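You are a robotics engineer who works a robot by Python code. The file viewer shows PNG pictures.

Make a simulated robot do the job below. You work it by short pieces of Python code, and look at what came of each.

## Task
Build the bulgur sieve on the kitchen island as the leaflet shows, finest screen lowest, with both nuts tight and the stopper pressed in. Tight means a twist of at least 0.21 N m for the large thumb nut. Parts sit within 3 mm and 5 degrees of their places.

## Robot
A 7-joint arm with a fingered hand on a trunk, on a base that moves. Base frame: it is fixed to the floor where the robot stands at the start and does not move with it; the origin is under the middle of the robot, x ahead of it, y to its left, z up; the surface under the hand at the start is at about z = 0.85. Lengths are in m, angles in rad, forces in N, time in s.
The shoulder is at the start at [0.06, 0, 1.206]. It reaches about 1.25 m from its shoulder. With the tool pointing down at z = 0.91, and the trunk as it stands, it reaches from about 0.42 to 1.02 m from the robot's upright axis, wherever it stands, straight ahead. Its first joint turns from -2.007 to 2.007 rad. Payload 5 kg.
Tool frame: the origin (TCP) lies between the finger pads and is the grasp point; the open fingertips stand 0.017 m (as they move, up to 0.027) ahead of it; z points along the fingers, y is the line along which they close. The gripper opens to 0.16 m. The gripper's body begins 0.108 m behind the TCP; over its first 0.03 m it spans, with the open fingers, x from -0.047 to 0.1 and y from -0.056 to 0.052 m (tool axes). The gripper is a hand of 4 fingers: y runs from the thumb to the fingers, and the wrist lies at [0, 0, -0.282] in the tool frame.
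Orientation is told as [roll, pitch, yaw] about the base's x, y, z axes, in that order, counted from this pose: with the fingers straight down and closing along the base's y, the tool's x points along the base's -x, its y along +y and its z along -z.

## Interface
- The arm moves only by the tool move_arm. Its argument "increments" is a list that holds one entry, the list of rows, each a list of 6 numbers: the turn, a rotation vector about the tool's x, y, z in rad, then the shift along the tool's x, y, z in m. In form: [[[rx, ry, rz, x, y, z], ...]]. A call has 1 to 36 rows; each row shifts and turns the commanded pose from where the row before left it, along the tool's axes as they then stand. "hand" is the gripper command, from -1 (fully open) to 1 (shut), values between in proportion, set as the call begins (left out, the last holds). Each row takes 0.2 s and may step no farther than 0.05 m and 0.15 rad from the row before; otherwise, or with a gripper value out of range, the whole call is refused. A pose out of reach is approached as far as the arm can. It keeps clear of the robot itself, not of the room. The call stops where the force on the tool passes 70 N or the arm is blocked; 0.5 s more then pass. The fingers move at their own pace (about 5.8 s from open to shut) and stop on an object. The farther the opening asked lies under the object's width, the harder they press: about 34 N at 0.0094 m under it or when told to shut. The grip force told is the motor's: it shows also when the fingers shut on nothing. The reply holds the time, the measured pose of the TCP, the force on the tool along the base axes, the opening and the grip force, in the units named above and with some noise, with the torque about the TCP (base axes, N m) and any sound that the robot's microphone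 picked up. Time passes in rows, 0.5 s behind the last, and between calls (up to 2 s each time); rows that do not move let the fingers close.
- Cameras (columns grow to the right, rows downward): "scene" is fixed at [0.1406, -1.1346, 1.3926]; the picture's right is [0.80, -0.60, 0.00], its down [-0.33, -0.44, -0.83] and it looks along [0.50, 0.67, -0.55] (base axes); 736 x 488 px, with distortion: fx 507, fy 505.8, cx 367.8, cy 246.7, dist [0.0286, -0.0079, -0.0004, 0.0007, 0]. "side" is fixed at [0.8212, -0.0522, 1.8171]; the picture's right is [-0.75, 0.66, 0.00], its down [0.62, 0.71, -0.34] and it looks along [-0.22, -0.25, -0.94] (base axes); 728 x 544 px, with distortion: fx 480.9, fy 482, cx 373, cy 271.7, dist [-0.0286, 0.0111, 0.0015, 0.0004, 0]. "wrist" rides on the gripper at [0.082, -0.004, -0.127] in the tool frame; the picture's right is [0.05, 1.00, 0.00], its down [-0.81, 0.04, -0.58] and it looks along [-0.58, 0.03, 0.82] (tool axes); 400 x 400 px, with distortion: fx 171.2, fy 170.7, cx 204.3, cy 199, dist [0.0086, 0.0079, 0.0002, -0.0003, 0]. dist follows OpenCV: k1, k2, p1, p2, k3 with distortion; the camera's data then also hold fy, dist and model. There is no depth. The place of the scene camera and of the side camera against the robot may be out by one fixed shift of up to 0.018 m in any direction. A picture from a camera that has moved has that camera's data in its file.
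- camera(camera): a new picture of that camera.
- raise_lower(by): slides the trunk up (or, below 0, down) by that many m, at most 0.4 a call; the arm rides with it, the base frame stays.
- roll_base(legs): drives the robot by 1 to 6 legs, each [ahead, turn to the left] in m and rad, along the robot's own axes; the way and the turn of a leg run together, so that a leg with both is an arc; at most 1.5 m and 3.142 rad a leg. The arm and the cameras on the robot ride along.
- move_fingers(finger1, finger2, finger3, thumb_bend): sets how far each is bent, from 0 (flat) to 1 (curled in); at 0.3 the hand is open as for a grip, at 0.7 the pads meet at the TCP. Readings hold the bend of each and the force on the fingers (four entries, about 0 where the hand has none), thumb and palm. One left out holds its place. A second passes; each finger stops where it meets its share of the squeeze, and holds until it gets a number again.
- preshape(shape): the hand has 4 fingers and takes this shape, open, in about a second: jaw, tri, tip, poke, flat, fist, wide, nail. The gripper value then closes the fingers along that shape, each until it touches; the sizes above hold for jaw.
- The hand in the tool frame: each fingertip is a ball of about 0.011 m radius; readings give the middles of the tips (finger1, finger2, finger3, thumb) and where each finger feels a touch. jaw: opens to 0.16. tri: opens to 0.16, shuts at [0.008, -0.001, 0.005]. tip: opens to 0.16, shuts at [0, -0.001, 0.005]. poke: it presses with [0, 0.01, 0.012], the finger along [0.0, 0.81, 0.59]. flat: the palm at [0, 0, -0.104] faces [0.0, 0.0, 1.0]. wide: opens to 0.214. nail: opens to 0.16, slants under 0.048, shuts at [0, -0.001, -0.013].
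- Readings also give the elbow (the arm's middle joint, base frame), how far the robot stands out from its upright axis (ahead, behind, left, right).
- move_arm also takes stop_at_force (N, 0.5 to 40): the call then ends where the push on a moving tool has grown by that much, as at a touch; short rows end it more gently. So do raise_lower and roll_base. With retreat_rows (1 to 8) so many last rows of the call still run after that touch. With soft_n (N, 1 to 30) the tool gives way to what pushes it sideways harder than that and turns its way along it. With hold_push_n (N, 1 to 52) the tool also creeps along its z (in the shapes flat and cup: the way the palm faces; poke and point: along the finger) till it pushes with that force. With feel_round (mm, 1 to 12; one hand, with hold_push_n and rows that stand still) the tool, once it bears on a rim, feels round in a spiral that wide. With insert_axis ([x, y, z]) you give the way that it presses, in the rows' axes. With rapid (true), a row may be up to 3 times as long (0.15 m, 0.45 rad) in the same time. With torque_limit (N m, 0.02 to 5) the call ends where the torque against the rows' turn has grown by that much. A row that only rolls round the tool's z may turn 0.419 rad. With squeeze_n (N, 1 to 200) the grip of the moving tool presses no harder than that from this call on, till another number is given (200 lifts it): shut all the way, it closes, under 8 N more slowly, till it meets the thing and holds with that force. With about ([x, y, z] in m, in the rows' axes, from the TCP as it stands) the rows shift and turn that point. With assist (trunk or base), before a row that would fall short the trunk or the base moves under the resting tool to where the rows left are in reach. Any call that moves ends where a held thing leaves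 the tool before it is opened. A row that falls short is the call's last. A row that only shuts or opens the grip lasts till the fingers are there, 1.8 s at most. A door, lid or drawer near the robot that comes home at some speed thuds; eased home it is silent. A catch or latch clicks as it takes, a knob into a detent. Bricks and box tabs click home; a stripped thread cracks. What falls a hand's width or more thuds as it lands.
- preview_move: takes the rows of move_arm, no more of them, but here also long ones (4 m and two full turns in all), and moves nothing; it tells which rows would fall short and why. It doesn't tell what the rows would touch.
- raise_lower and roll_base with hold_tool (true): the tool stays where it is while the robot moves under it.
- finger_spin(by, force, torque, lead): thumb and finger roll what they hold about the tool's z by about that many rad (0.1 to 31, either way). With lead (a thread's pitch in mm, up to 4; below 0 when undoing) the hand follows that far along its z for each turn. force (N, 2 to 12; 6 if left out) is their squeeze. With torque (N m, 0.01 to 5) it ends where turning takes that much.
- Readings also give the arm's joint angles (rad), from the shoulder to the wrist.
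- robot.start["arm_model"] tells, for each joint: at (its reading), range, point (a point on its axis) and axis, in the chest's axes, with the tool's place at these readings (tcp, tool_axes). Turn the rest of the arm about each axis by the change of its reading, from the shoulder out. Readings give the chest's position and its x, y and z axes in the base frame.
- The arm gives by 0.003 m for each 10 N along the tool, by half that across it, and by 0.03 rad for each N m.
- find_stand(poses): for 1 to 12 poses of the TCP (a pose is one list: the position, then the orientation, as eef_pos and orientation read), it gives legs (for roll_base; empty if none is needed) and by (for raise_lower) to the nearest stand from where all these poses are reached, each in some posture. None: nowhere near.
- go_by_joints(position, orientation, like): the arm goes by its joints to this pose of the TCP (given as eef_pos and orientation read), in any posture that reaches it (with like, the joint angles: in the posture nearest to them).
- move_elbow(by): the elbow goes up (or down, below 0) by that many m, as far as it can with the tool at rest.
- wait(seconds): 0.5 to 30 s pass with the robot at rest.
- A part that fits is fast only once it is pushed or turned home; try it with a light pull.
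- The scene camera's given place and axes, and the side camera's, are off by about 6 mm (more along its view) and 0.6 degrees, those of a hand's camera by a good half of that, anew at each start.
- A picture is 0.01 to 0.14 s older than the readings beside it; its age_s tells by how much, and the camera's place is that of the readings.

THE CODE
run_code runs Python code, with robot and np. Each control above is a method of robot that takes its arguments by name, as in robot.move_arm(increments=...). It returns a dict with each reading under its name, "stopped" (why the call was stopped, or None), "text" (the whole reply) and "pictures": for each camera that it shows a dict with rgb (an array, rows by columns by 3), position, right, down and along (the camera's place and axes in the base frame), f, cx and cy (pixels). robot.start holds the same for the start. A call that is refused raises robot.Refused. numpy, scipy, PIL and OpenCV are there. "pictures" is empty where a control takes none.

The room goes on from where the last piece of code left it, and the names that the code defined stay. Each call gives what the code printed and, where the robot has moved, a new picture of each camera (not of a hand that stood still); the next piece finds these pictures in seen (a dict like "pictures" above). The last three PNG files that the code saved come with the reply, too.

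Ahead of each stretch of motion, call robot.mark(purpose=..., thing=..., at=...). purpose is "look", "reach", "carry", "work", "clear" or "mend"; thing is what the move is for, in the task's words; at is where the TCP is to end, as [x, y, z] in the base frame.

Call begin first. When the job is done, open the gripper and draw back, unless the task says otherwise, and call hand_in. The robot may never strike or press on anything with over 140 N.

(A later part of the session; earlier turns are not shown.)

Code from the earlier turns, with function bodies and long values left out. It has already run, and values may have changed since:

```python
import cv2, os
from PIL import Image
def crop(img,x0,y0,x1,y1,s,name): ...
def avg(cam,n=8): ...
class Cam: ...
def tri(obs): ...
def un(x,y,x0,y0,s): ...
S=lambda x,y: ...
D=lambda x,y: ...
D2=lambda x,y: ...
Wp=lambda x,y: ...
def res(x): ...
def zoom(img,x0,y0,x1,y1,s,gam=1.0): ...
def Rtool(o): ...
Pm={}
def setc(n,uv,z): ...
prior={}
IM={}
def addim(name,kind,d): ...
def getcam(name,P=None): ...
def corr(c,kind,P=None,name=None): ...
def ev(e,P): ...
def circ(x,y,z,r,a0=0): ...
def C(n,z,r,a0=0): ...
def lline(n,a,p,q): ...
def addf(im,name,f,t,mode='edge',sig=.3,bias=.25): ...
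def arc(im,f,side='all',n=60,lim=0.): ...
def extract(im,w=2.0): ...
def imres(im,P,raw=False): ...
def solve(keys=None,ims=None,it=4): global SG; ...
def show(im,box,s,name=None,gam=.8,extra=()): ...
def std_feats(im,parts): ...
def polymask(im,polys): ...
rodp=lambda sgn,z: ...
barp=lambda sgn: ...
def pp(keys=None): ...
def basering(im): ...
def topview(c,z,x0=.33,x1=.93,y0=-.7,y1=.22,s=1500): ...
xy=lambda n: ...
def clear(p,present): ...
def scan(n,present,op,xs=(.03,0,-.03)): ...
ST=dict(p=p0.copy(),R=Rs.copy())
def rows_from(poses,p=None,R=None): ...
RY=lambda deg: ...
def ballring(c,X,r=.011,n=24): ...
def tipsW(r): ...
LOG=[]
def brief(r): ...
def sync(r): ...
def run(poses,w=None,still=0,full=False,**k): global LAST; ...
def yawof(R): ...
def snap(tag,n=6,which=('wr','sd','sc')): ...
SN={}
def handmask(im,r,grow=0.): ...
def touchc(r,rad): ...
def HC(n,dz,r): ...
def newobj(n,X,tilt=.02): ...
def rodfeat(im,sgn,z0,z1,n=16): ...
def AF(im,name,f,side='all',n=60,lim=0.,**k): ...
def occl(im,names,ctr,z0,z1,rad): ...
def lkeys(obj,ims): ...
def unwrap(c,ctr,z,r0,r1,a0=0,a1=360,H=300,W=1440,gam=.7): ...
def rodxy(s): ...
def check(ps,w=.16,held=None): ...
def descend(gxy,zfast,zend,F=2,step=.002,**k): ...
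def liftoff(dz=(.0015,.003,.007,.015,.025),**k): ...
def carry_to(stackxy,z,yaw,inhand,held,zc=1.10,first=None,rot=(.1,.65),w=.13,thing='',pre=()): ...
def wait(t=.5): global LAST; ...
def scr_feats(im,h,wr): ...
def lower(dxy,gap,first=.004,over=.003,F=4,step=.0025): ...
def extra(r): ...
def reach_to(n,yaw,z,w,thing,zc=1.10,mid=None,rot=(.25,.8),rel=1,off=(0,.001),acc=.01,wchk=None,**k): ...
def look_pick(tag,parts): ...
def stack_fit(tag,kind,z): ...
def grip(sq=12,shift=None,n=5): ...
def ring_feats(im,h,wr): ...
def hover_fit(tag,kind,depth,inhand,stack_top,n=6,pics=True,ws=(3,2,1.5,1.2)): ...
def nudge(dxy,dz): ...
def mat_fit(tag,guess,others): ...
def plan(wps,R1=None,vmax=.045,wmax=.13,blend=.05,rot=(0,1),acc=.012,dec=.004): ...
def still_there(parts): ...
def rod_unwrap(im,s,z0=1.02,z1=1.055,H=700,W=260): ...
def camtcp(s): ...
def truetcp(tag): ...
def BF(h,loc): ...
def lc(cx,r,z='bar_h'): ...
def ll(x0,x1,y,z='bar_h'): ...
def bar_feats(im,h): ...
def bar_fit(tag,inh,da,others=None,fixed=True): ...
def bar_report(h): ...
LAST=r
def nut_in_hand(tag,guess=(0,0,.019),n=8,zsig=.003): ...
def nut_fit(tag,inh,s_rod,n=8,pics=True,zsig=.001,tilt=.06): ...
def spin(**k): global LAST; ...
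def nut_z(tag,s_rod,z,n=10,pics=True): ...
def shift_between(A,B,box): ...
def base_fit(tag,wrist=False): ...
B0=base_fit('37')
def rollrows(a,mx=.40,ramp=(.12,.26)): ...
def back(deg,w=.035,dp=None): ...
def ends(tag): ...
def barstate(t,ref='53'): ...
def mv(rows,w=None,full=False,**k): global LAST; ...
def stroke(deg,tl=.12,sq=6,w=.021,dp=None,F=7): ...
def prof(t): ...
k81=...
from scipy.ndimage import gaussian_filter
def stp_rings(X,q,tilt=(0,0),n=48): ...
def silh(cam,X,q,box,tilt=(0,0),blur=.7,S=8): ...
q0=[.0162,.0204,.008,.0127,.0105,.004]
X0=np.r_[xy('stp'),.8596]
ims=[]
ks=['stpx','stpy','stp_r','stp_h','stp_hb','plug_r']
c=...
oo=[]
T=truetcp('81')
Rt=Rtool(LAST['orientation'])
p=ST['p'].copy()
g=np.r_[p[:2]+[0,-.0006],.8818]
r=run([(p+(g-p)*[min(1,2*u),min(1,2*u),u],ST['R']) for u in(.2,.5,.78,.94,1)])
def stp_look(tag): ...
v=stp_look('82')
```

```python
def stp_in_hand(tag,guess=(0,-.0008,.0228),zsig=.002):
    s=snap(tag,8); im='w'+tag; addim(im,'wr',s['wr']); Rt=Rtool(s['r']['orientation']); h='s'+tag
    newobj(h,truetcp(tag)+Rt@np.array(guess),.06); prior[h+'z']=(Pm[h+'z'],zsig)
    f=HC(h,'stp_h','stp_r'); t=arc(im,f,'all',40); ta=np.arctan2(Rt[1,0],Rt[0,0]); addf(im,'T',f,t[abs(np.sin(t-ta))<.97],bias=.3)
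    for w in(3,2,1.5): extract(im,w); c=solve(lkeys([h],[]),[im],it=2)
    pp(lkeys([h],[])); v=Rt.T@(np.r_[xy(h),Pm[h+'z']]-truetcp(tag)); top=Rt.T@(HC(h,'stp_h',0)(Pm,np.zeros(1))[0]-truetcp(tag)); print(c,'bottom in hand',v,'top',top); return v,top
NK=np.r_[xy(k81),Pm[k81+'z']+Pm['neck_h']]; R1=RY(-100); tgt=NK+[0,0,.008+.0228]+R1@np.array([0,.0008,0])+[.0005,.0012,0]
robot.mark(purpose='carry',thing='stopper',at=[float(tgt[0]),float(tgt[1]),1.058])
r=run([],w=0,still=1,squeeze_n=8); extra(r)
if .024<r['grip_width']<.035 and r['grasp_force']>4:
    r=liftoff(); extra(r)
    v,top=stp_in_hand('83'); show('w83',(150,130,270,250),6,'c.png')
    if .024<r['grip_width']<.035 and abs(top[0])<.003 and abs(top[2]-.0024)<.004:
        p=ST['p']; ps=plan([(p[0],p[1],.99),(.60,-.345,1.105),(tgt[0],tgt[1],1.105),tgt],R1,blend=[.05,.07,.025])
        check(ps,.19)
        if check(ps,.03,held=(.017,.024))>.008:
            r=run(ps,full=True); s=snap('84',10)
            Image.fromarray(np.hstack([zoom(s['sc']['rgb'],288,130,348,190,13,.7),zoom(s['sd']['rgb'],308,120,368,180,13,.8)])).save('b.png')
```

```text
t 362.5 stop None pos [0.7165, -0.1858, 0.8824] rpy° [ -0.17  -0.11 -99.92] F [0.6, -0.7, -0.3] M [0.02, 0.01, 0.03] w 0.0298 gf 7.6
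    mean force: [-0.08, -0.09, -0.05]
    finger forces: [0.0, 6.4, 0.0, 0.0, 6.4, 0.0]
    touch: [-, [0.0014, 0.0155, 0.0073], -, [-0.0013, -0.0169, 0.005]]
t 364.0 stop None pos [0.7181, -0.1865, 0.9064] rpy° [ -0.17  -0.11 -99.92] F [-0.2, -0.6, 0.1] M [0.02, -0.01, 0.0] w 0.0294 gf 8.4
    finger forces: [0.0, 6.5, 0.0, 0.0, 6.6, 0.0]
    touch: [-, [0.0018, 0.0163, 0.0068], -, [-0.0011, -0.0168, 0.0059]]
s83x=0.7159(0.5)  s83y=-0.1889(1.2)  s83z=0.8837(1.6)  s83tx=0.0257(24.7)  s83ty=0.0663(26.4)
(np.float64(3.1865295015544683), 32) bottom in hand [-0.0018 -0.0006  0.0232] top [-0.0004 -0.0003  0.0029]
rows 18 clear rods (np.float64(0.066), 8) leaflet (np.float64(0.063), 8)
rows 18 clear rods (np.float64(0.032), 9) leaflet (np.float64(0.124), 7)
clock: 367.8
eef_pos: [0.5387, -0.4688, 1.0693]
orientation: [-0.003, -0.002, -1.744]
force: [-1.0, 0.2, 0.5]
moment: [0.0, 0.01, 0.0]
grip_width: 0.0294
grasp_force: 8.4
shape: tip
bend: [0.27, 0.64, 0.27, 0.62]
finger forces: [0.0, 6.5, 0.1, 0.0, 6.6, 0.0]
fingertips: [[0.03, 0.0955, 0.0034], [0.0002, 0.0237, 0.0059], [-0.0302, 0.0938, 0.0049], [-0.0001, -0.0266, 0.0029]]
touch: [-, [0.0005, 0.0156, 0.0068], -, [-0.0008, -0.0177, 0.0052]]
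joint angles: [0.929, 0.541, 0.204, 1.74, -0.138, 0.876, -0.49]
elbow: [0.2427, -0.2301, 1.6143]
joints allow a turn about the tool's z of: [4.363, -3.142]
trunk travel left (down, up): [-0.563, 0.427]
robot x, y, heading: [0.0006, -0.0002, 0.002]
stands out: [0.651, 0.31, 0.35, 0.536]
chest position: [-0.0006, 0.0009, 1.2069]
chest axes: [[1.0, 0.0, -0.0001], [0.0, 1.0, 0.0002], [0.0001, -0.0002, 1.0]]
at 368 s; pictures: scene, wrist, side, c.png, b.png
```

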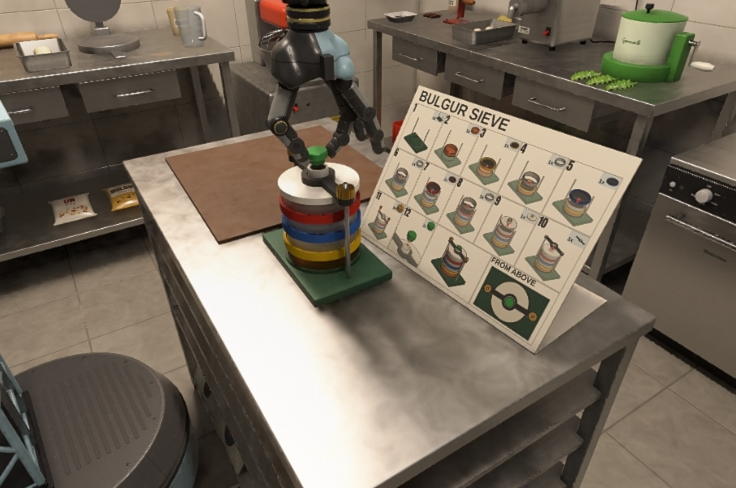

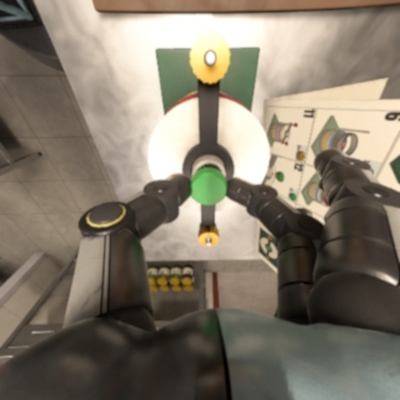

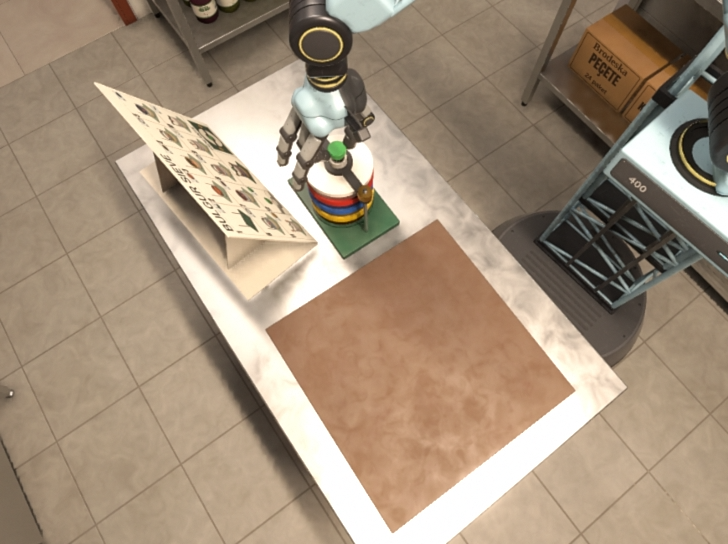

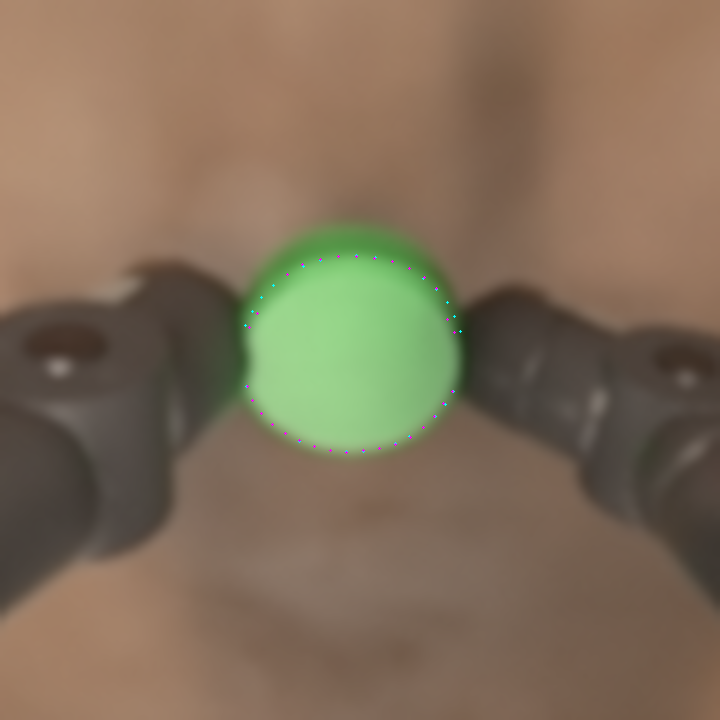

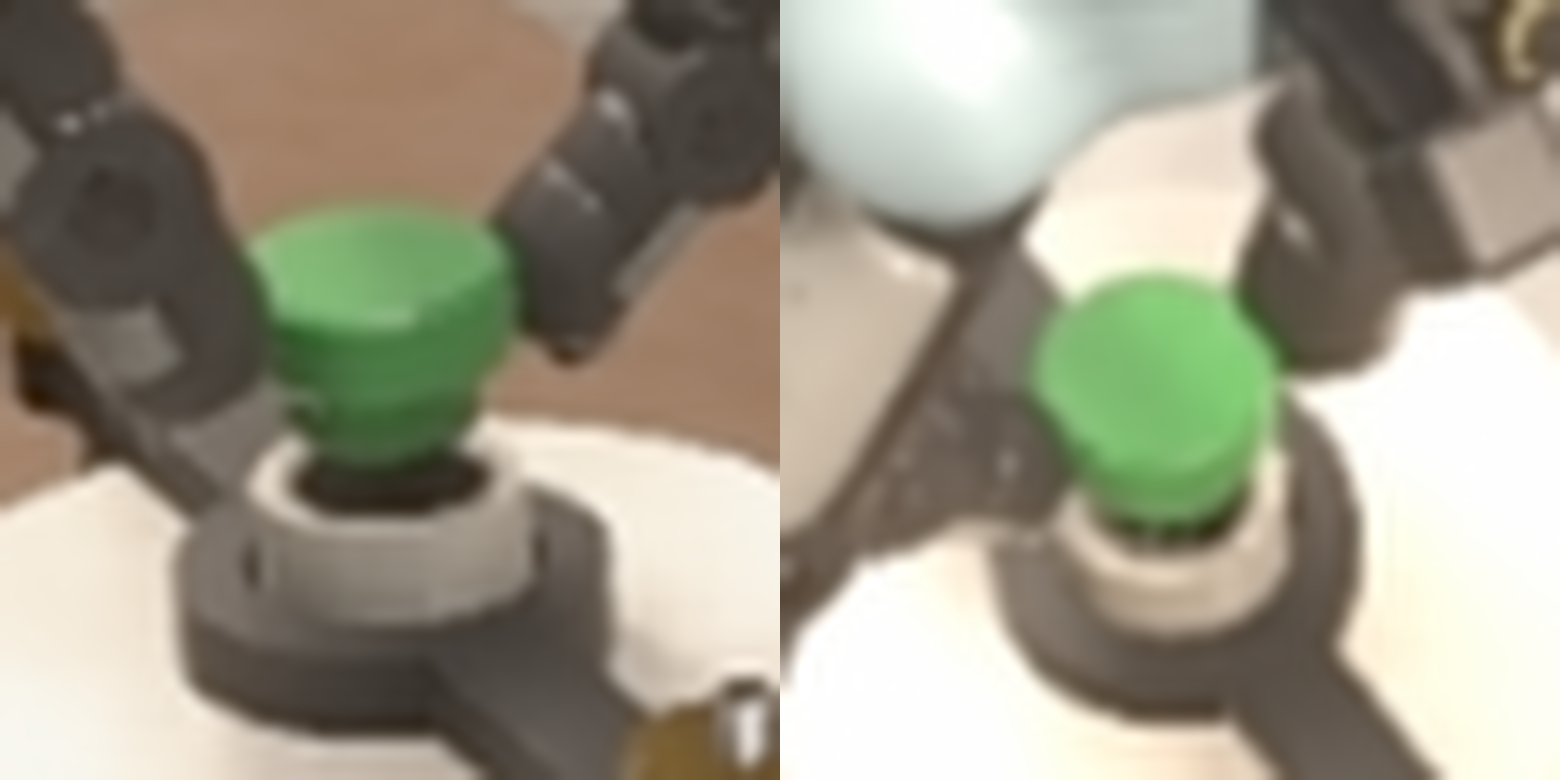

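```python
Pm.update(stp_hb=.0102,plug_r=.0115); prior['stp_hb']=(.010,.002); prior['plug_r']=(.0115,.001)
def stp_fit(tag,X,zsig=.002,tilt=.06,free=(),plug=True,wr=True,n=10):
    s=SN[tag] if tag in SN else snap(tag,n); h='s'+tag; ims=['sc'+tag,'sd'+tag]+(['w'+tag] if wr else [])
    for k,im in zip(('sc','sd','wr'),ims): addim(im,k,s[k]); handmask(im,s['r'],-.004)
    if wr:
        w=ims[2]
        for j in range(3): prior[w+'_e%d'%j]=(0,.0009)
        std_feats(w,['base']); occl(w,['be'],xy('b'),.87,1.017,.071); AF(w,'lidT',HC(k81,'lid_h','lid_r'),bias=.5,sig=.4)
        AF(w,'n1',HC('n81b','nut_h','nut_r'),n=20,bias=.5,sig=.5); AF(w,'n2',HC('n81c','nut_h','nut_r'),n=20,bias=.5,sig=.7)
        for ww in(3,1.5): extract(w,ww); solve(lkeys([],[w]),[w],it=2)
    newobj(h,X,tilt); prior[h+'z']=(Pm[h+'z'],zsig); ks=lkeys([h],ims)+list(free)
    for im in ims:
        AF(im,'T',HC(h,'stp_h','stp_r'),n=40,bias=.3,sig=.3 if im[0]=='w' else .4); AF(im,'B',HC(h,'stp_hb','stp_r'),'near',40,.25,sig=.5,bias=.3)
        if plug and im[:2]=='sc': AF(im,'P',HC(h,0,'plug_r'),'near',30,.3,sig=.5,bias=.3)
    for ww in(3,2,1.5):
        for im in ims: extract(im,ww if im[0]=='w' else 1.3)
        c=solve(ks,ims,it=2)
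    pp(ks); top=HC(h,'stp_h',0)(Pm,np.zeros(1))[0]; o=np.r_[xy(h),Pm[h+'z']]-NK; print(c,'bottom-neck',o,'top-neck',top-NK)
    tt=np.linspace(0,2*np.pi,20); ex=[HC(k81,'neck_h','neck_ri')(Pm,tt)]; u=getcam(ims[0]).proj(NK+[0,0,.008])[0].astype(int); q=getcam(ims[1]).proj(NK+[0,0,.008])[0].astype(int)
    Image.fromarray(np.hstack([show(ims[0],(u[0]-22,u[1]-22,u[0]+22,u[1]+22),14,gam=.65,extra=ex),show(ims[1],(q[0]-22,q[1]-22,q[0]+22,q[1]+22),14,extra=ex)]+([show(ims[2],(164,135,252,223),7,extra=ex)] if wr else []))).save('a.png'); return o,top-NK
o,top=stp_fit('84',NK+[0,0,.0076],free=('stp_hb','plug_r')); print(ST['p'],LAST['eef_pos'])
```

```text
s84x=0.5375(0.4)  s84y=-0.4696(0.5)  s84z=1.0467(0.2)  s84tx=-0.0059(19.8)  s84ty=0.0024(20.3)  w84_e0=-0.0014(0.2)  w84_e1=-0.0012(0.2)  w84_e2=0.0005(0.3)  w84_e3=-0.0010(0.9)  w84_e4=-0.0001(0.9)  w84_e5=-0.0001(0.8)  stp_hb=0.0090(0.5)  plug_r=0.0116(0.7)
(np.float64(32.96689694479955), 198) bottom-neck [-0.0006  0.0008  0.008 ] top-neck [-0.0007  0.0008  0.0284]
[ 0.5394 -0.4693  1.0695] [0.5387, -0.4688, 1.0693]
at 368 s; pictures: a.png
```

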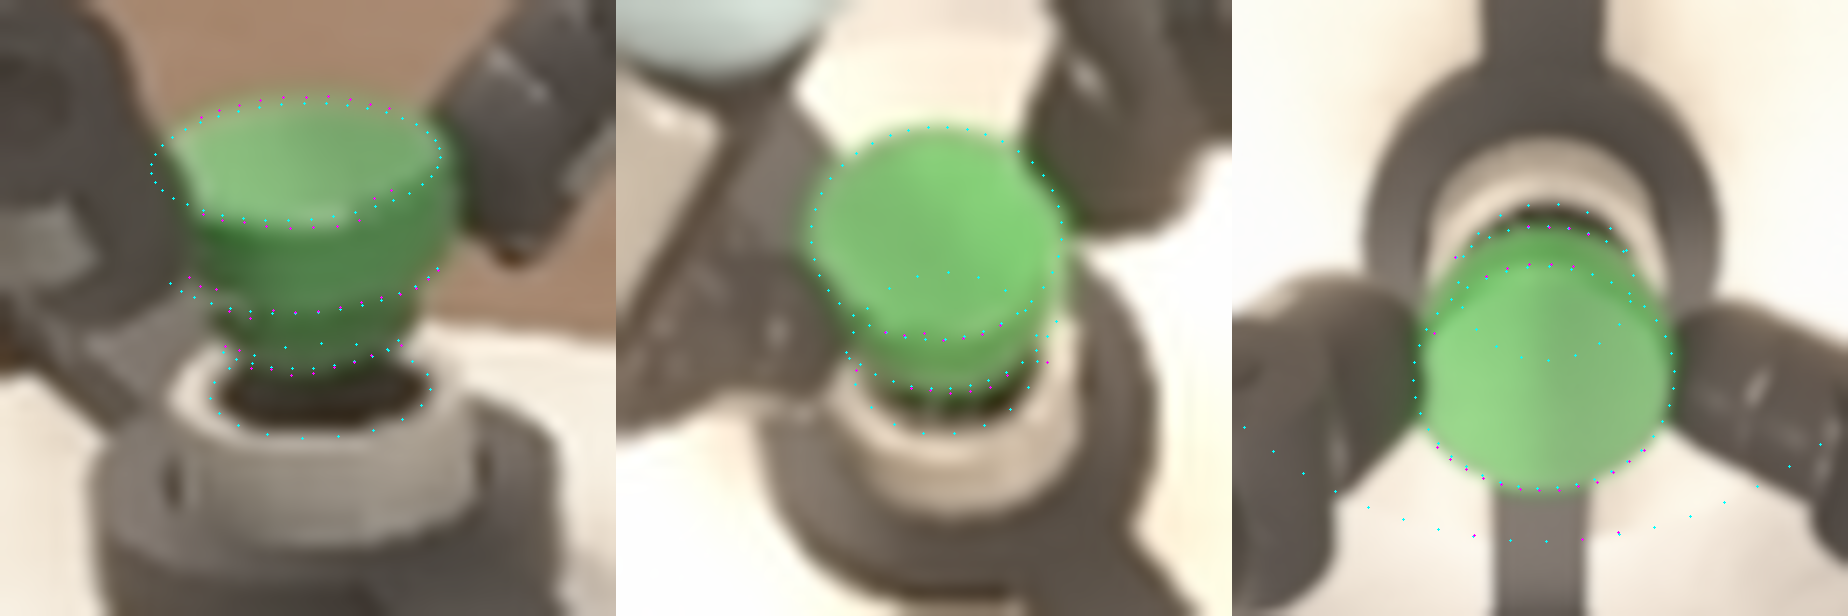

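```python
r,d=lower([.0004,-.0007],.018,first=.004,over=.002,F=3,step=.002)
o,top=stp_fit('85',NK+[0,0,.008-d],plug=False); print(r['text'])
```

```text
t 369.6 stop stopped in row 7: the force on the tool changed by as much as was asked; the commanded pose now lies on the row's line, as far along as the tool got pos [0.5388, -0.4687, 1.0598] rpy° [ -0.17  -0.11 -99.92] F [-0.1, 0.4, 0.4] M [0.02, -0.03, 0.02] w 0.0294 gf 7.6
moved [ 0.0001  0.0001 -0.0095] wanted [ 0.0004 -0.0007 -0.018 ]
    finger forces: [0.0, 6.5, 0.1, 0.1, 6.8, 0.0]
    touch: [-, [0.0004, 0.0162, 0.0069], -, [-0.0012, -0.0169, 0.005]]
    stopped in row 7: the force on the tool changed by as much as was asked; the commanded pose now lies on the row's line, as far along as the tool got
s85x=0.5384(0.4)  s85y=-0.4705(0.4)  s85z=1.0374(0.2)  s85tx=-0.0438(18.9)  s85ty=0.0143(19.5)  w85_e0=-0.0013(0.2)  w85_e1=-0.0003(0.2)  w85_e2=0.0012(0.3)  w85_e3=-0.0007(0.9)  w85_e4=-0.0001(0.9)  w85_e5=-0.0000(0.8)
(np.float64(36.36288348460027), 194) bottom-neck [ 0.0003 -0.0001 -0.0013] top-neck [-0.0006  0.0002  0.019 ]
clock: 369.6
eef_pos: [0.5388, -0.4687, 1.0598]
orientation: [-0.003, -0.002, -1.744]
force: [-0.1, 0.4, 0.4]
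moment: [0.02, -0.03, 0.02]
grip_width: 0.0294
grasp_force: 7.6
shape: tip
bend: [0.27, 0.64, 0.27, 0.62]
finger forces: [0.0, 6.5, 0.1, 0.1, 6.8, 0.0]
fingertips: [[0.03, 0.0955, 0.0034], [0.0002, 0.0237, 0.0059], [-0.0302, 0.0938, 0.0049], [-0.0001, -0.0266, 0.0029]]
touch: [-, [0.0004, 0.0162, 0.0069], -, [-0.0012, -0.0169, 0.005]]
joint angles: [0.925, 0.552, 0.201, 1.744, -0.14, 0.862, -0.489]
elbow: [0.2448, -0.2322, 1.6069]
joints allow a turn about the tool's z of: [4.363, -3.142]
trunk travel left (down, up): [-0.562, 0.428]
robot x, y, heading: [0.0006, -0.0002, 0.002]
stands out: [0.652, 0.31, 0.35, 0.537]
chest position: [-0.0006, 0.001, 1.2068]
chest axes: [[1.0, 0.0, -0.0001], [0.0, 1.0, 0.0002], [0.0001, -0.0002, 1.0]]
stopped in row 7: the force on the tool changed by as much as was asked; the commanded pose now lies on the row's line, as far along as the tool got
at 370 s; pictures: scene, wrist, side, a.png
```

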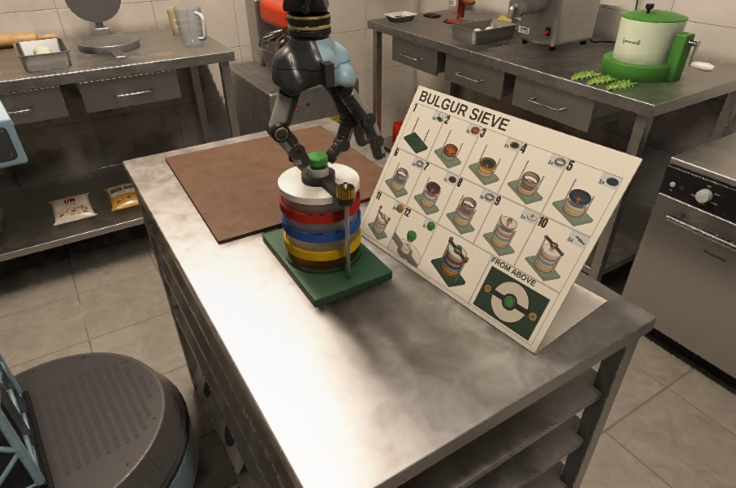

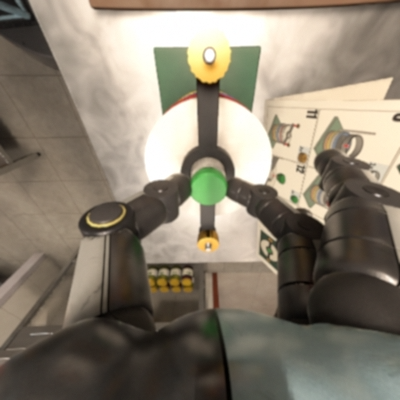

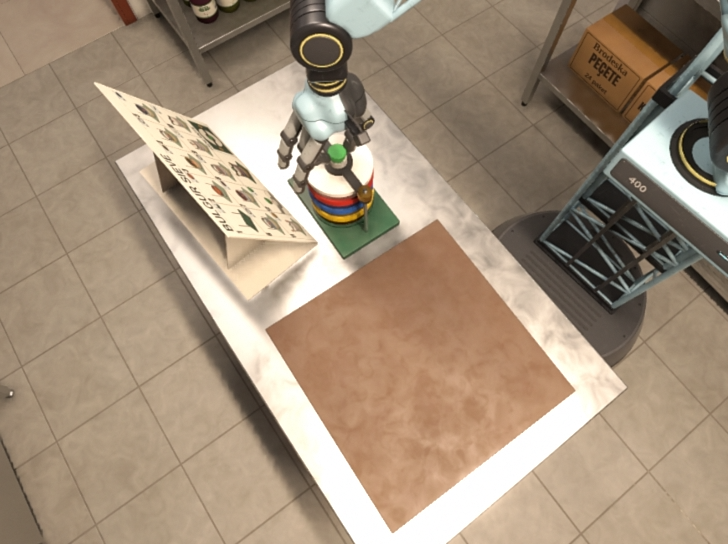

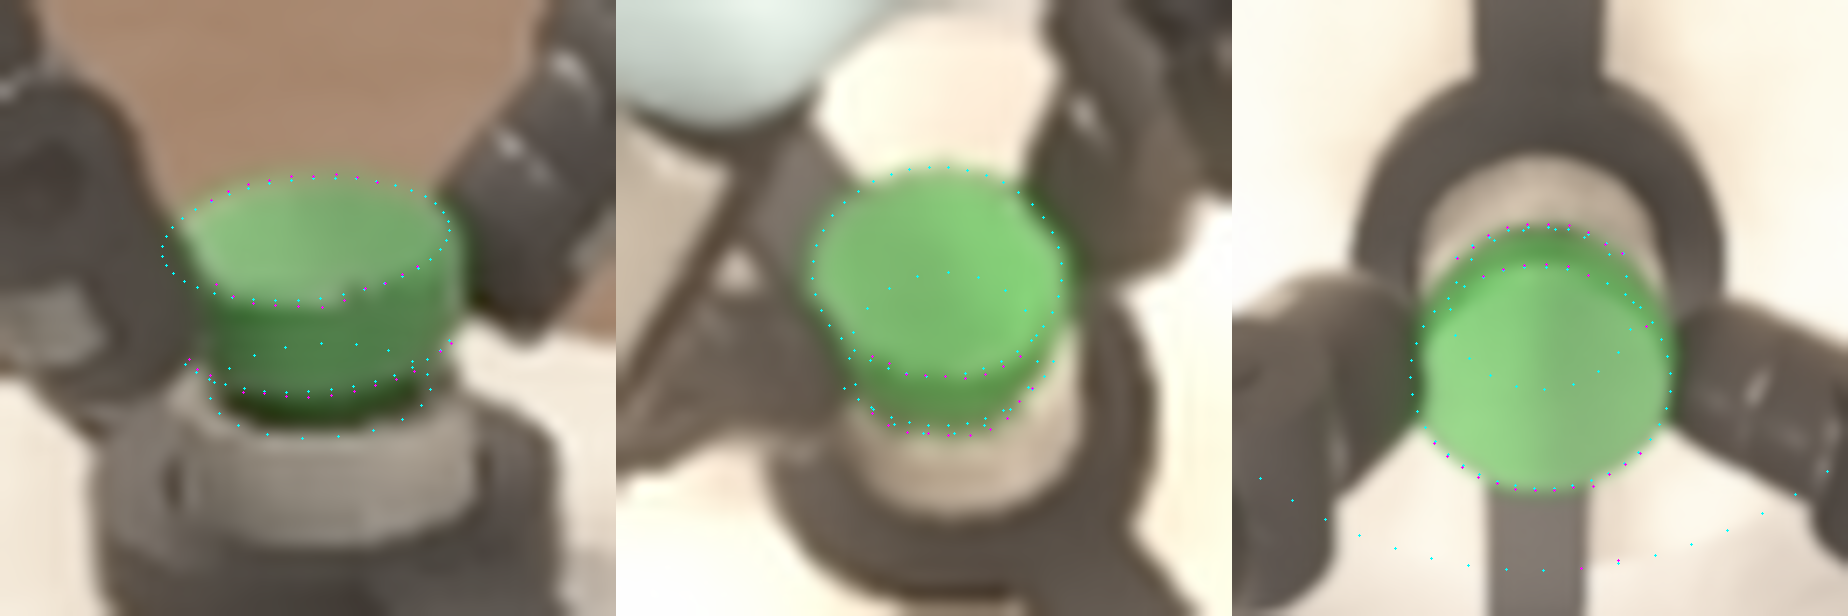

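```python
robot.mark(purpose='work',thing='stopper',at=[float(ST['p'][0]),float(ST['p'][1]),1.052])
p=ST['p'].copy(); R=ST['R'].copy(); z0=LAST['eef_pos'][2]
r=run([(p,R)]+[(p-[0,0,.0012*i],R) for i in range(1,12)],w=0,squeeze_n=18,stop_at_force=15,full=True)
if r['stopped']: ST['R']=R; ST['p']=np.r_[p[:2],r['eef_pos'][2]]
o,top=stp_fit('86',NK+[0,0,-.0013-(z0-r['eef_pos'][2])],plug=False)
```

```text
clock: 372.9
eef_pos: [0.5396, -0.4687, 1.0538]
orientation: [-0.003, -0.002, -1.744]
force: [-1.6, 2.3, 2.8]
moment: [0.03, -0.05, 0.0]
grip_width: 0.029
grasp_force: 18.4
shape: tip
bend: [0.27, 0.64, 0.27, 0.63]
finger forces: [0.0, 15.5, 0.0, 0.0, 18.0, 0.0]
fingertips: [[0.03, 0.0955, 0.0034], [0.0, 0.0222, 0.006], [-0.0303, 0.0948, 0.0043], [-0.0003, -0.0255, 0.0034]]
touch: [-, [0.0015, 0.0158, 0.0074], -, [-0.0008, -0.0176, 0.0049]]
joint angles: [0.923, 0.56, 0.199, 1.747, -0.141, 0.85, -0.487]
elbow: [0.2506, -0.2355, 1.6084]
joints allow a turn about the tool's z of: [4.363, -3.142]
trunk travel left (down, up): [-0.562, 0.428]
robot x, y, heading: [0.0006, -0.0002, 0.002]
stands out: [0.652, 0.31, 0.35, 0.536]
chest position: [-0.0008, 0.0013, 1.2068]
chest axes: [[1.0, -0.0001, 0.0001], [0.0001, 1.0, -0.0001], [-0.0001, 0.0001, 1.0]]
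heard: snap
stopped in row 12: the force on the tool changed by as much as was asked; the commanded pose now lies on the row's line, as far along as the tool got
s86x=0.5382(0.4)  s86y=-0.4708(0.5)  s86z=1.0309(0.2)  s86tx=-0.0088(19.0)  s86ty=0.0326(20.2)  w86_e0=0.0010(0.2)  w86_e1=0.0002(0.2)  w86_e2=0.0005(0.3)  w86_e3=-0.0005(0.8)  w86_e4=-0.0012(0.8)  w86_e5=0.0002(0.8)
(np.float64(33.952928469801314), 187) bottom-neck [ 0.0001 -0.0005 -0.0077] top-neck [-0.0001  0.0002  0.0126]
at 373 s; pictures: scene, wrist, side, a.png
```

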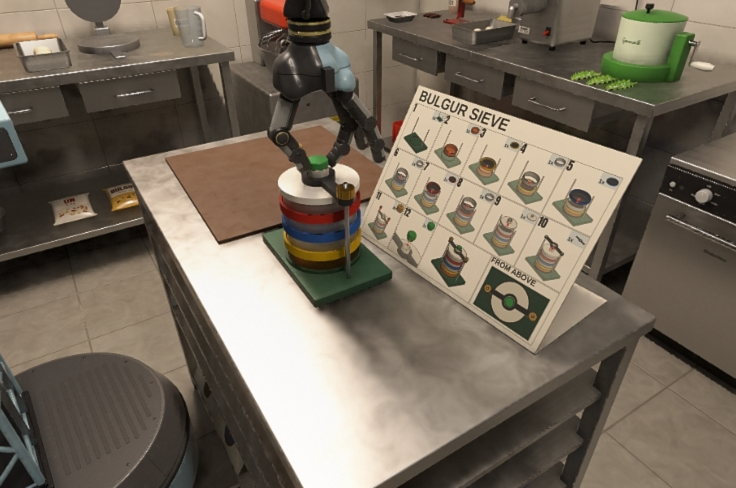

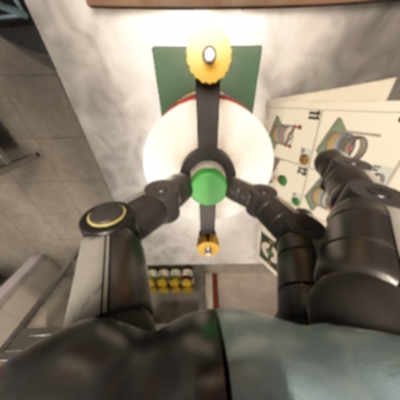

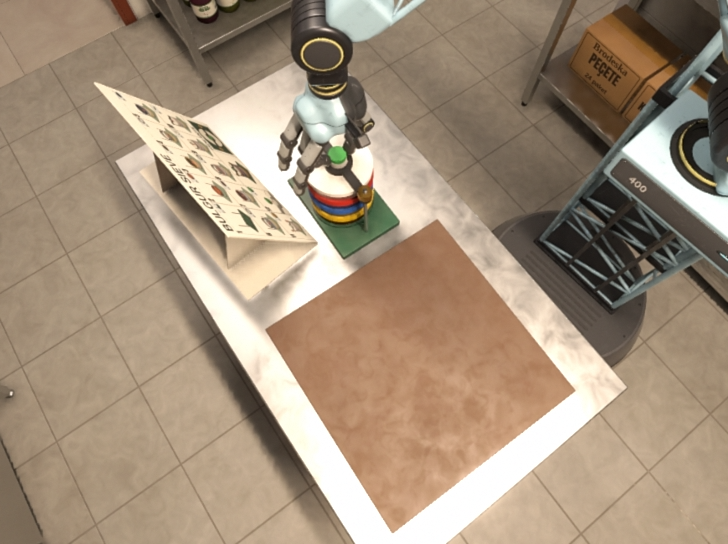

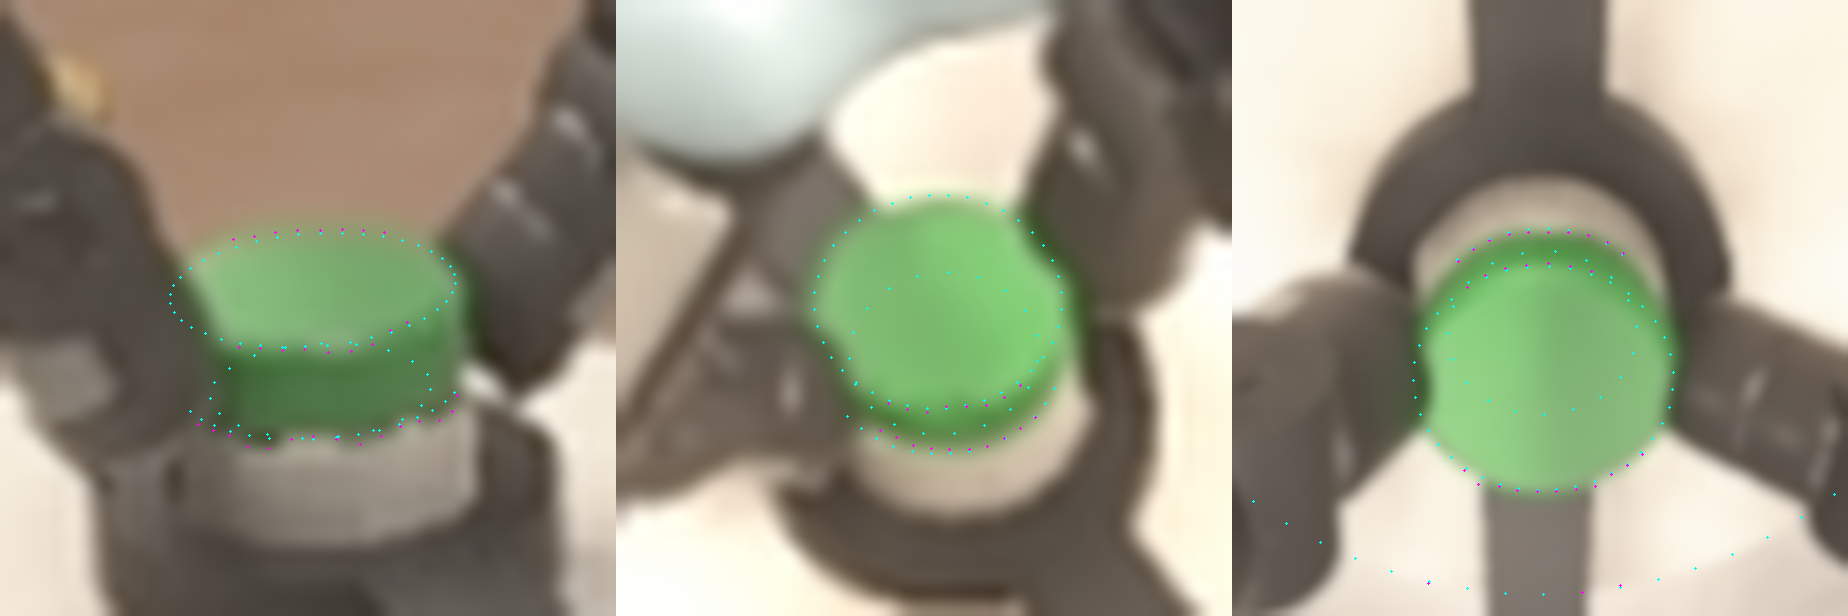

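```python
robot.mark(purpose='work',thing='stopper',at=[float(ST['p'][0]),float(ST['p'][1]),1.053])
p=ST['p'].copy(); R=ST['R'].copy(); sh=np.array([-.0003,.0004,0])
r=run([(p+sh-[0,0,.0015*i],R) for i in range(1,9)],w=0,squeeze_n=22,stop_at_force=21); extra(r)
if r['stopped']: ST['R']=R; ST['p']=np.r_[(p+sh)[:2],r['eef_pos'][2]]
o,top=stp_fit('87',NK+[0,0,-.008],plug=False); Image.open('a.png').save('b.png')
p=ST['p'].copy(); f0=r['force'][2]; up=.0003*max(f0,0)+.0018
r=run([(p+[0,0,up*u],R) for u in(.4,.75,1)],still=2); extra(r)
o,top=stp_fit('88',NK+[0,0,-.008],plug=False)
```

```text
t 375.1 stop stopped in row 8: the force on the tool changed by as much as was asked; the commanded pose now lies on the row's line, as far along as the tool got pos [0.5394, -0.4688, 1.0522] rpy° [ -0.06  -0.17 -99.98] F [-0.4, 0.8, 5.7] M [0.02, 0.0, -0.01] w 0.0299 gf 21.6
    finger forces: [0.0, 20.8, 0.0, 0.0, 21.4, 0.1]
    touch: [-, [0.0008, 0.0155, 0.0063], -, [-0.0016, -0.017, 0.0047]]
    stopped in row 8: the force on the tool changed by as much as was asked; the commanded pose now lies on the row's line, as far along as the tool got
s87x=0.5381(0.4)  s87y=-0.4708(0.5)  s87z=1.0309(0.2)  s87tx=-0.0005(18.3)  s87ty=0.0354(20.2)  w87_e0=-0.0011(0.2)  w87_e1=-0.0007(0.2)  w87_e2=0.0005(0.3)  w87_e3=-0.0005(0.8)  w87_e4=-0.0005(0.8)  w87_e5=-0.0008(0.8)
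(np.float64(34.345410132309794), 189) bottom-neck [-0.     -0.0005 -0.0077] top-neck [-0.      0.0003  0.0126]
t 376.2 stop None pos [0.5403, -0.4689, 1.0531] rpy° [ -0.06  -0.11 -99.92] F [-0.3, 0.9, -2.1] M [-0.03, -0.03, -0.03] w 0.0298 gf 21.7
    mean force: [-0.02, 0.87, -2.12]
    finger forces: [0.1, 18.9, 0.0, 0.0, 19.1, 0.0]
    touch: [-, [0.0006, 0.0155, 0.0052], -, [-0.0008, -0.0176, 0.0039]]
s88x=0.5383(0.4)  s88y=-0.4709(0.5)  s88z=1.0310(0.2)  s88tx=-0.0118(18.2)  s88ty=0.0328(20.0)  w88_e0=-0.0008(0.2)  w88_e1=-0.0012(0.2)  w88_e2=0.0006(0.3)  w88_e3=-0.0010(0.8)  w88_e4=-0.0005(0.8)  w88_e5=0.0003(0.8)
(np.float64(32.08906768409452), 191) bottom-neck [ 0.0002 -0.0005 -0.0077] top-neck [-0.0001  0.0001  0.0126]
at 376 s; pictures: scene, wrist, side, b.png, a.png
```

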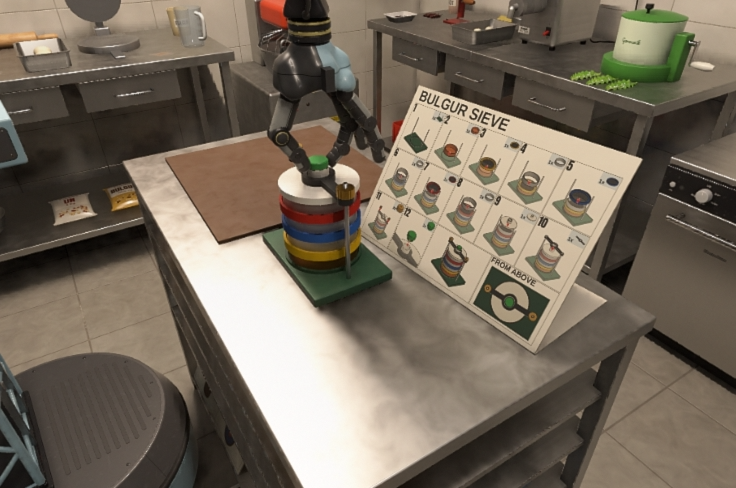

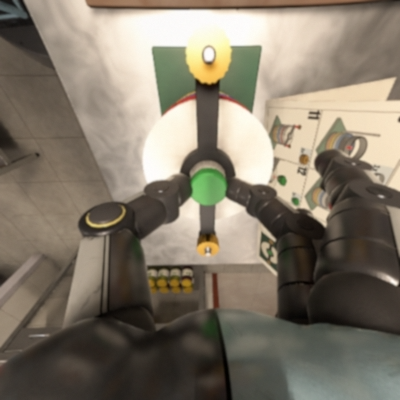

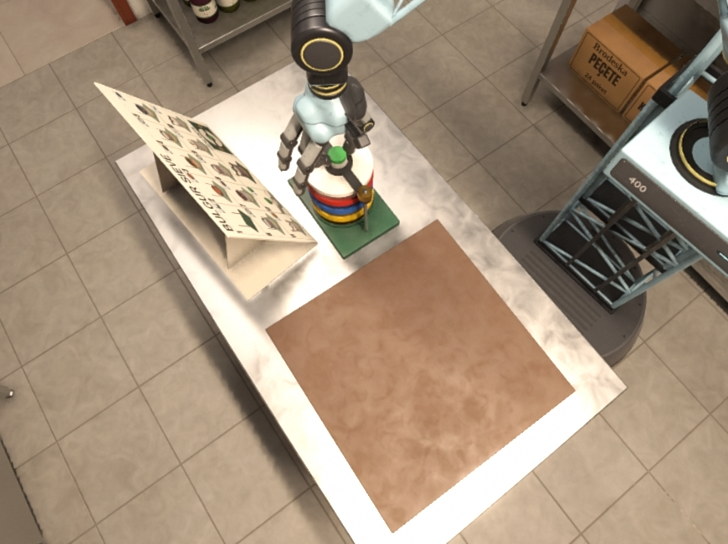

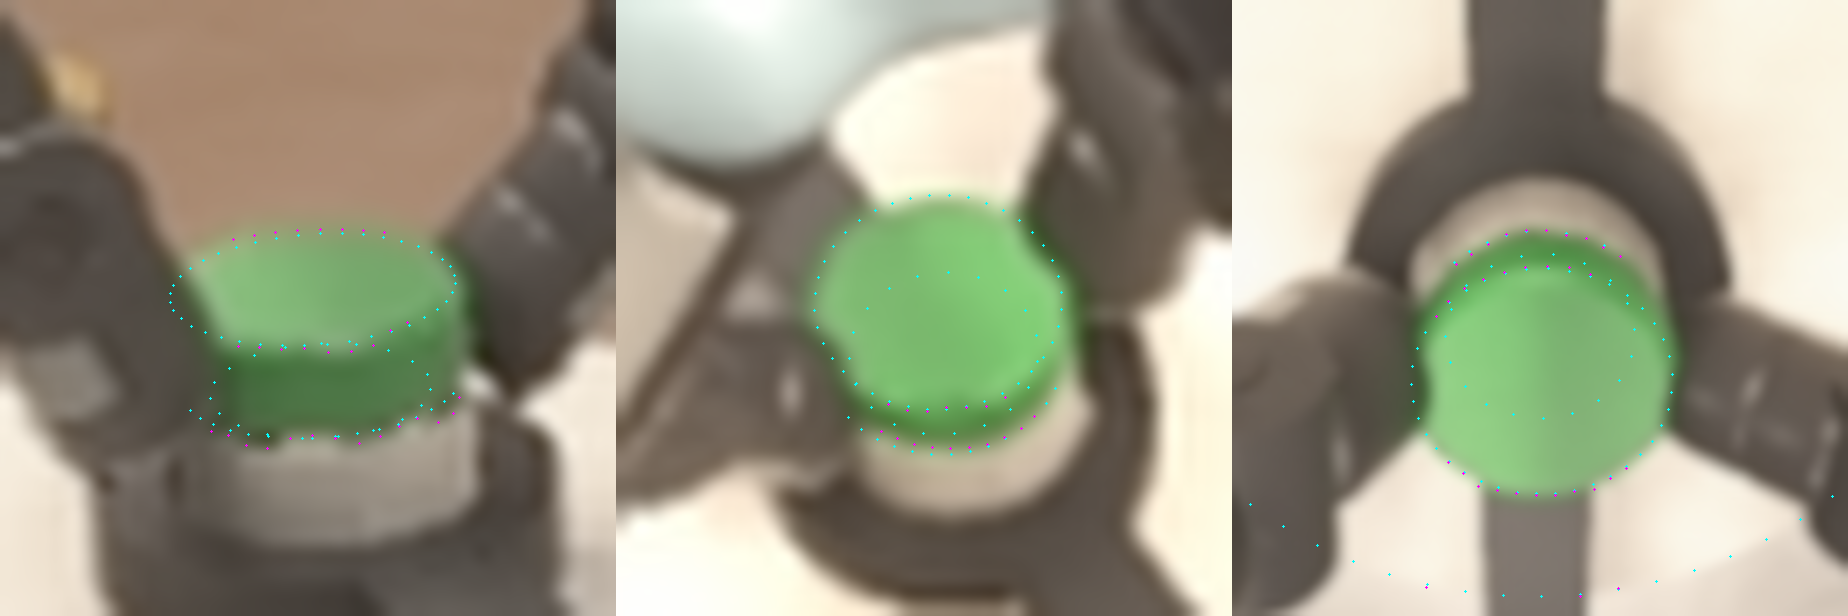

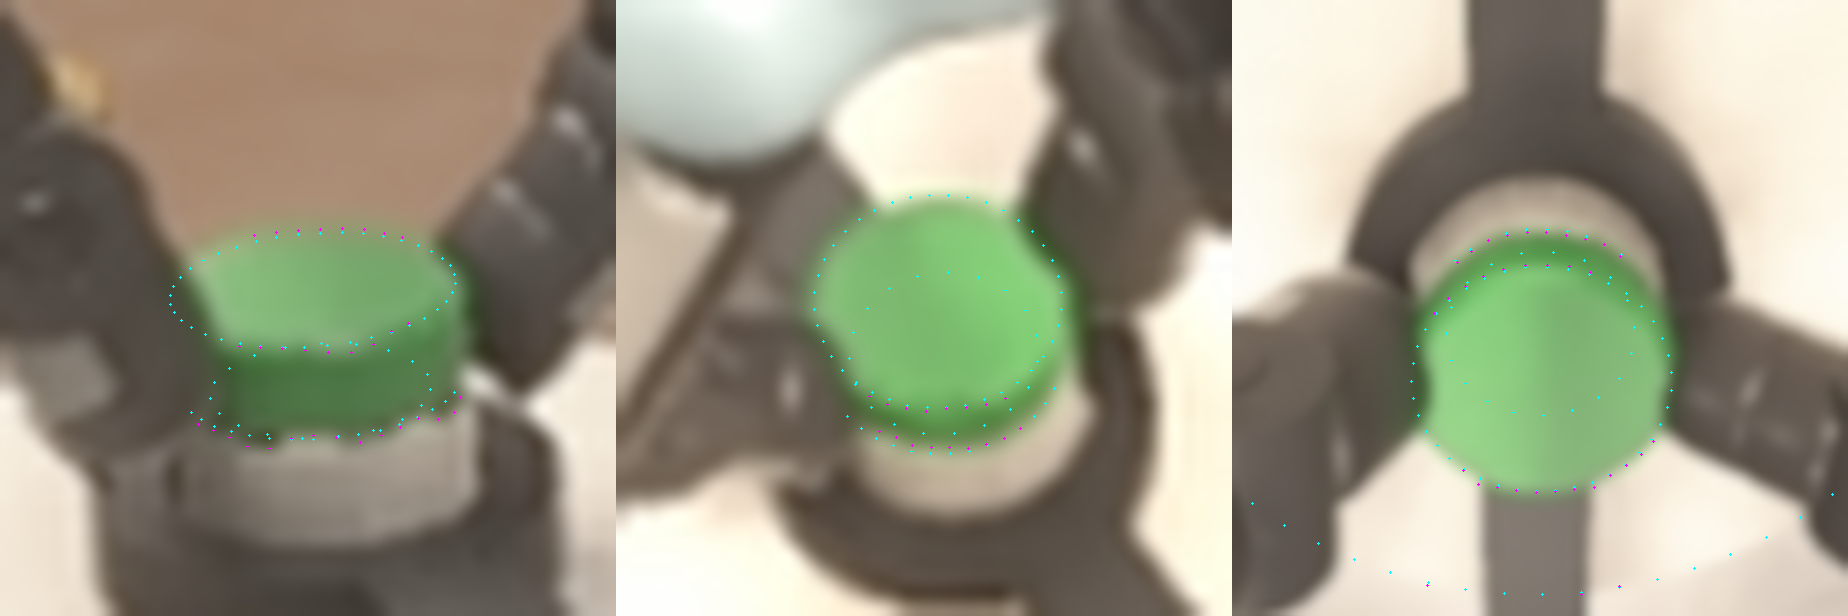

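```python
p=ST['p'].copy(); E=np.array([.47,-.30,1.20])
ps=[(p,ST['R'])]*0+[(p-[0,0,.0006],ST['R'])]+[(p-[0,0,.0006-.0001*i],ST['R']) for i in(1,2,3)]+plan([(p[0],p[1],1.15),E],blend=.05,acc=.008)
robot.mark(purpose='clear',thing='stopper',at=[float(x) for x in E])
if check(ps,.11)>.01:
    r=run(ps,w=.11,full=True)
snap('89',12); o,top=stp_fit('89',NK+[0,0,-.008],plug=False,wr=False)
k89=stack_fit('89','lid',1.006); print('base',base_fit('89')-B0)
z1,o1=nut_z('89b','-',1.029); z2,o2=nut_z('89c','+',1.0286); Image.fromarray(np.vstack([o1[:,:1100],o2[:,:1100]])).save('b.png')
Image.fromarray(np.hstack([zoom(SN['89']['sc']['rgb'],255,130,400,310,5,.75),zoom(SN['89']['sd']['rgb'],280,105,410,255,6,.8)])).save('c.png')
print([l['text'].split('heard:')[1].split('\n')[0] + ' @%s'%l['clock'] for l in LOG if 'heard:' in l['text']])
```

```text
rows 19 clear rods (np.float64(0.07), 0) leaflet (np.float64(0.115), 0)
clock: 382.5
eef_pos: [0.4682, -0.2994, 1.1976]
orientation: [-0.003, -0.002, -1.744]
force: [-0.1, 0.4, 0.1]
moment: [0.0, -0.01, 0.02]
grip_width: 0.104
grasp_force: 0.1
shape: tip
bend: [0.02, 0.43, 0.02, 0.44]
finger forces: [0.0, 0.0, 0.1, 0.1, 0.0, 0.1]
fingertips: [[0.0301, 0.1241, -0.0153], [0.0001, 0.065, 0.0062], [-0.0298, 0.1238, -0.0148], [0.0003, -0.0674, 0.0042]]
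joint angles: [0.859, 0.115, 0.241, 2.044, -0.033, 0.988, -0.428]
elbow: [0.1333, -0.0667, 1.699]
joints allow a turn about the tool's z of: [3.491, -2.618]
trunk travel left (down, up): [-0.562, 0.428]
robot x, y, heading: [0.0006, -0.0002, 0.002]
stands out: [0.612, 0.31, 0.35, 0.365]
chest position: [-0.0007, 0.0012, 1.2069]
chest axes: [[1.0, 0.0, 0.0], [0.0, 1.0, 0.0], [0.0, 0.0, 1.0]]
s89x=0.5386(0.5)  s89y=-0.4705(0.5)  s89z=1.0308(0.2)  s89tx=-0.0238(22.3)  s89ty=0.0119(22.6)
(np.float64(9.342535262065828), 106) bottom-neck [ 0.0005 -0.0002 -0.0079] top-neck [0.     0.0001 0.0125]
k89x=0.5383(0.2)  k89y=-0.4706(0.2)  k89z=1.0059(0.2)  k89tx=0.0003(5.2)  k89ty=0.0006(5.9)
(np.float64(5.719472045060517), 86) stack part offset [-0.0002 -0.0002]
base [-0.0002 -0.      0.    ]
nut bottom z 1.0291(0.2) xy off [-0.0006 -0.0001]
nut bottom z 1.0286(0.2) xy off [-0.0003  0.0002]
[' snap @372.9']
at 399 s; pictures: scene, wrist, side, a.png, b.png, c.png
```

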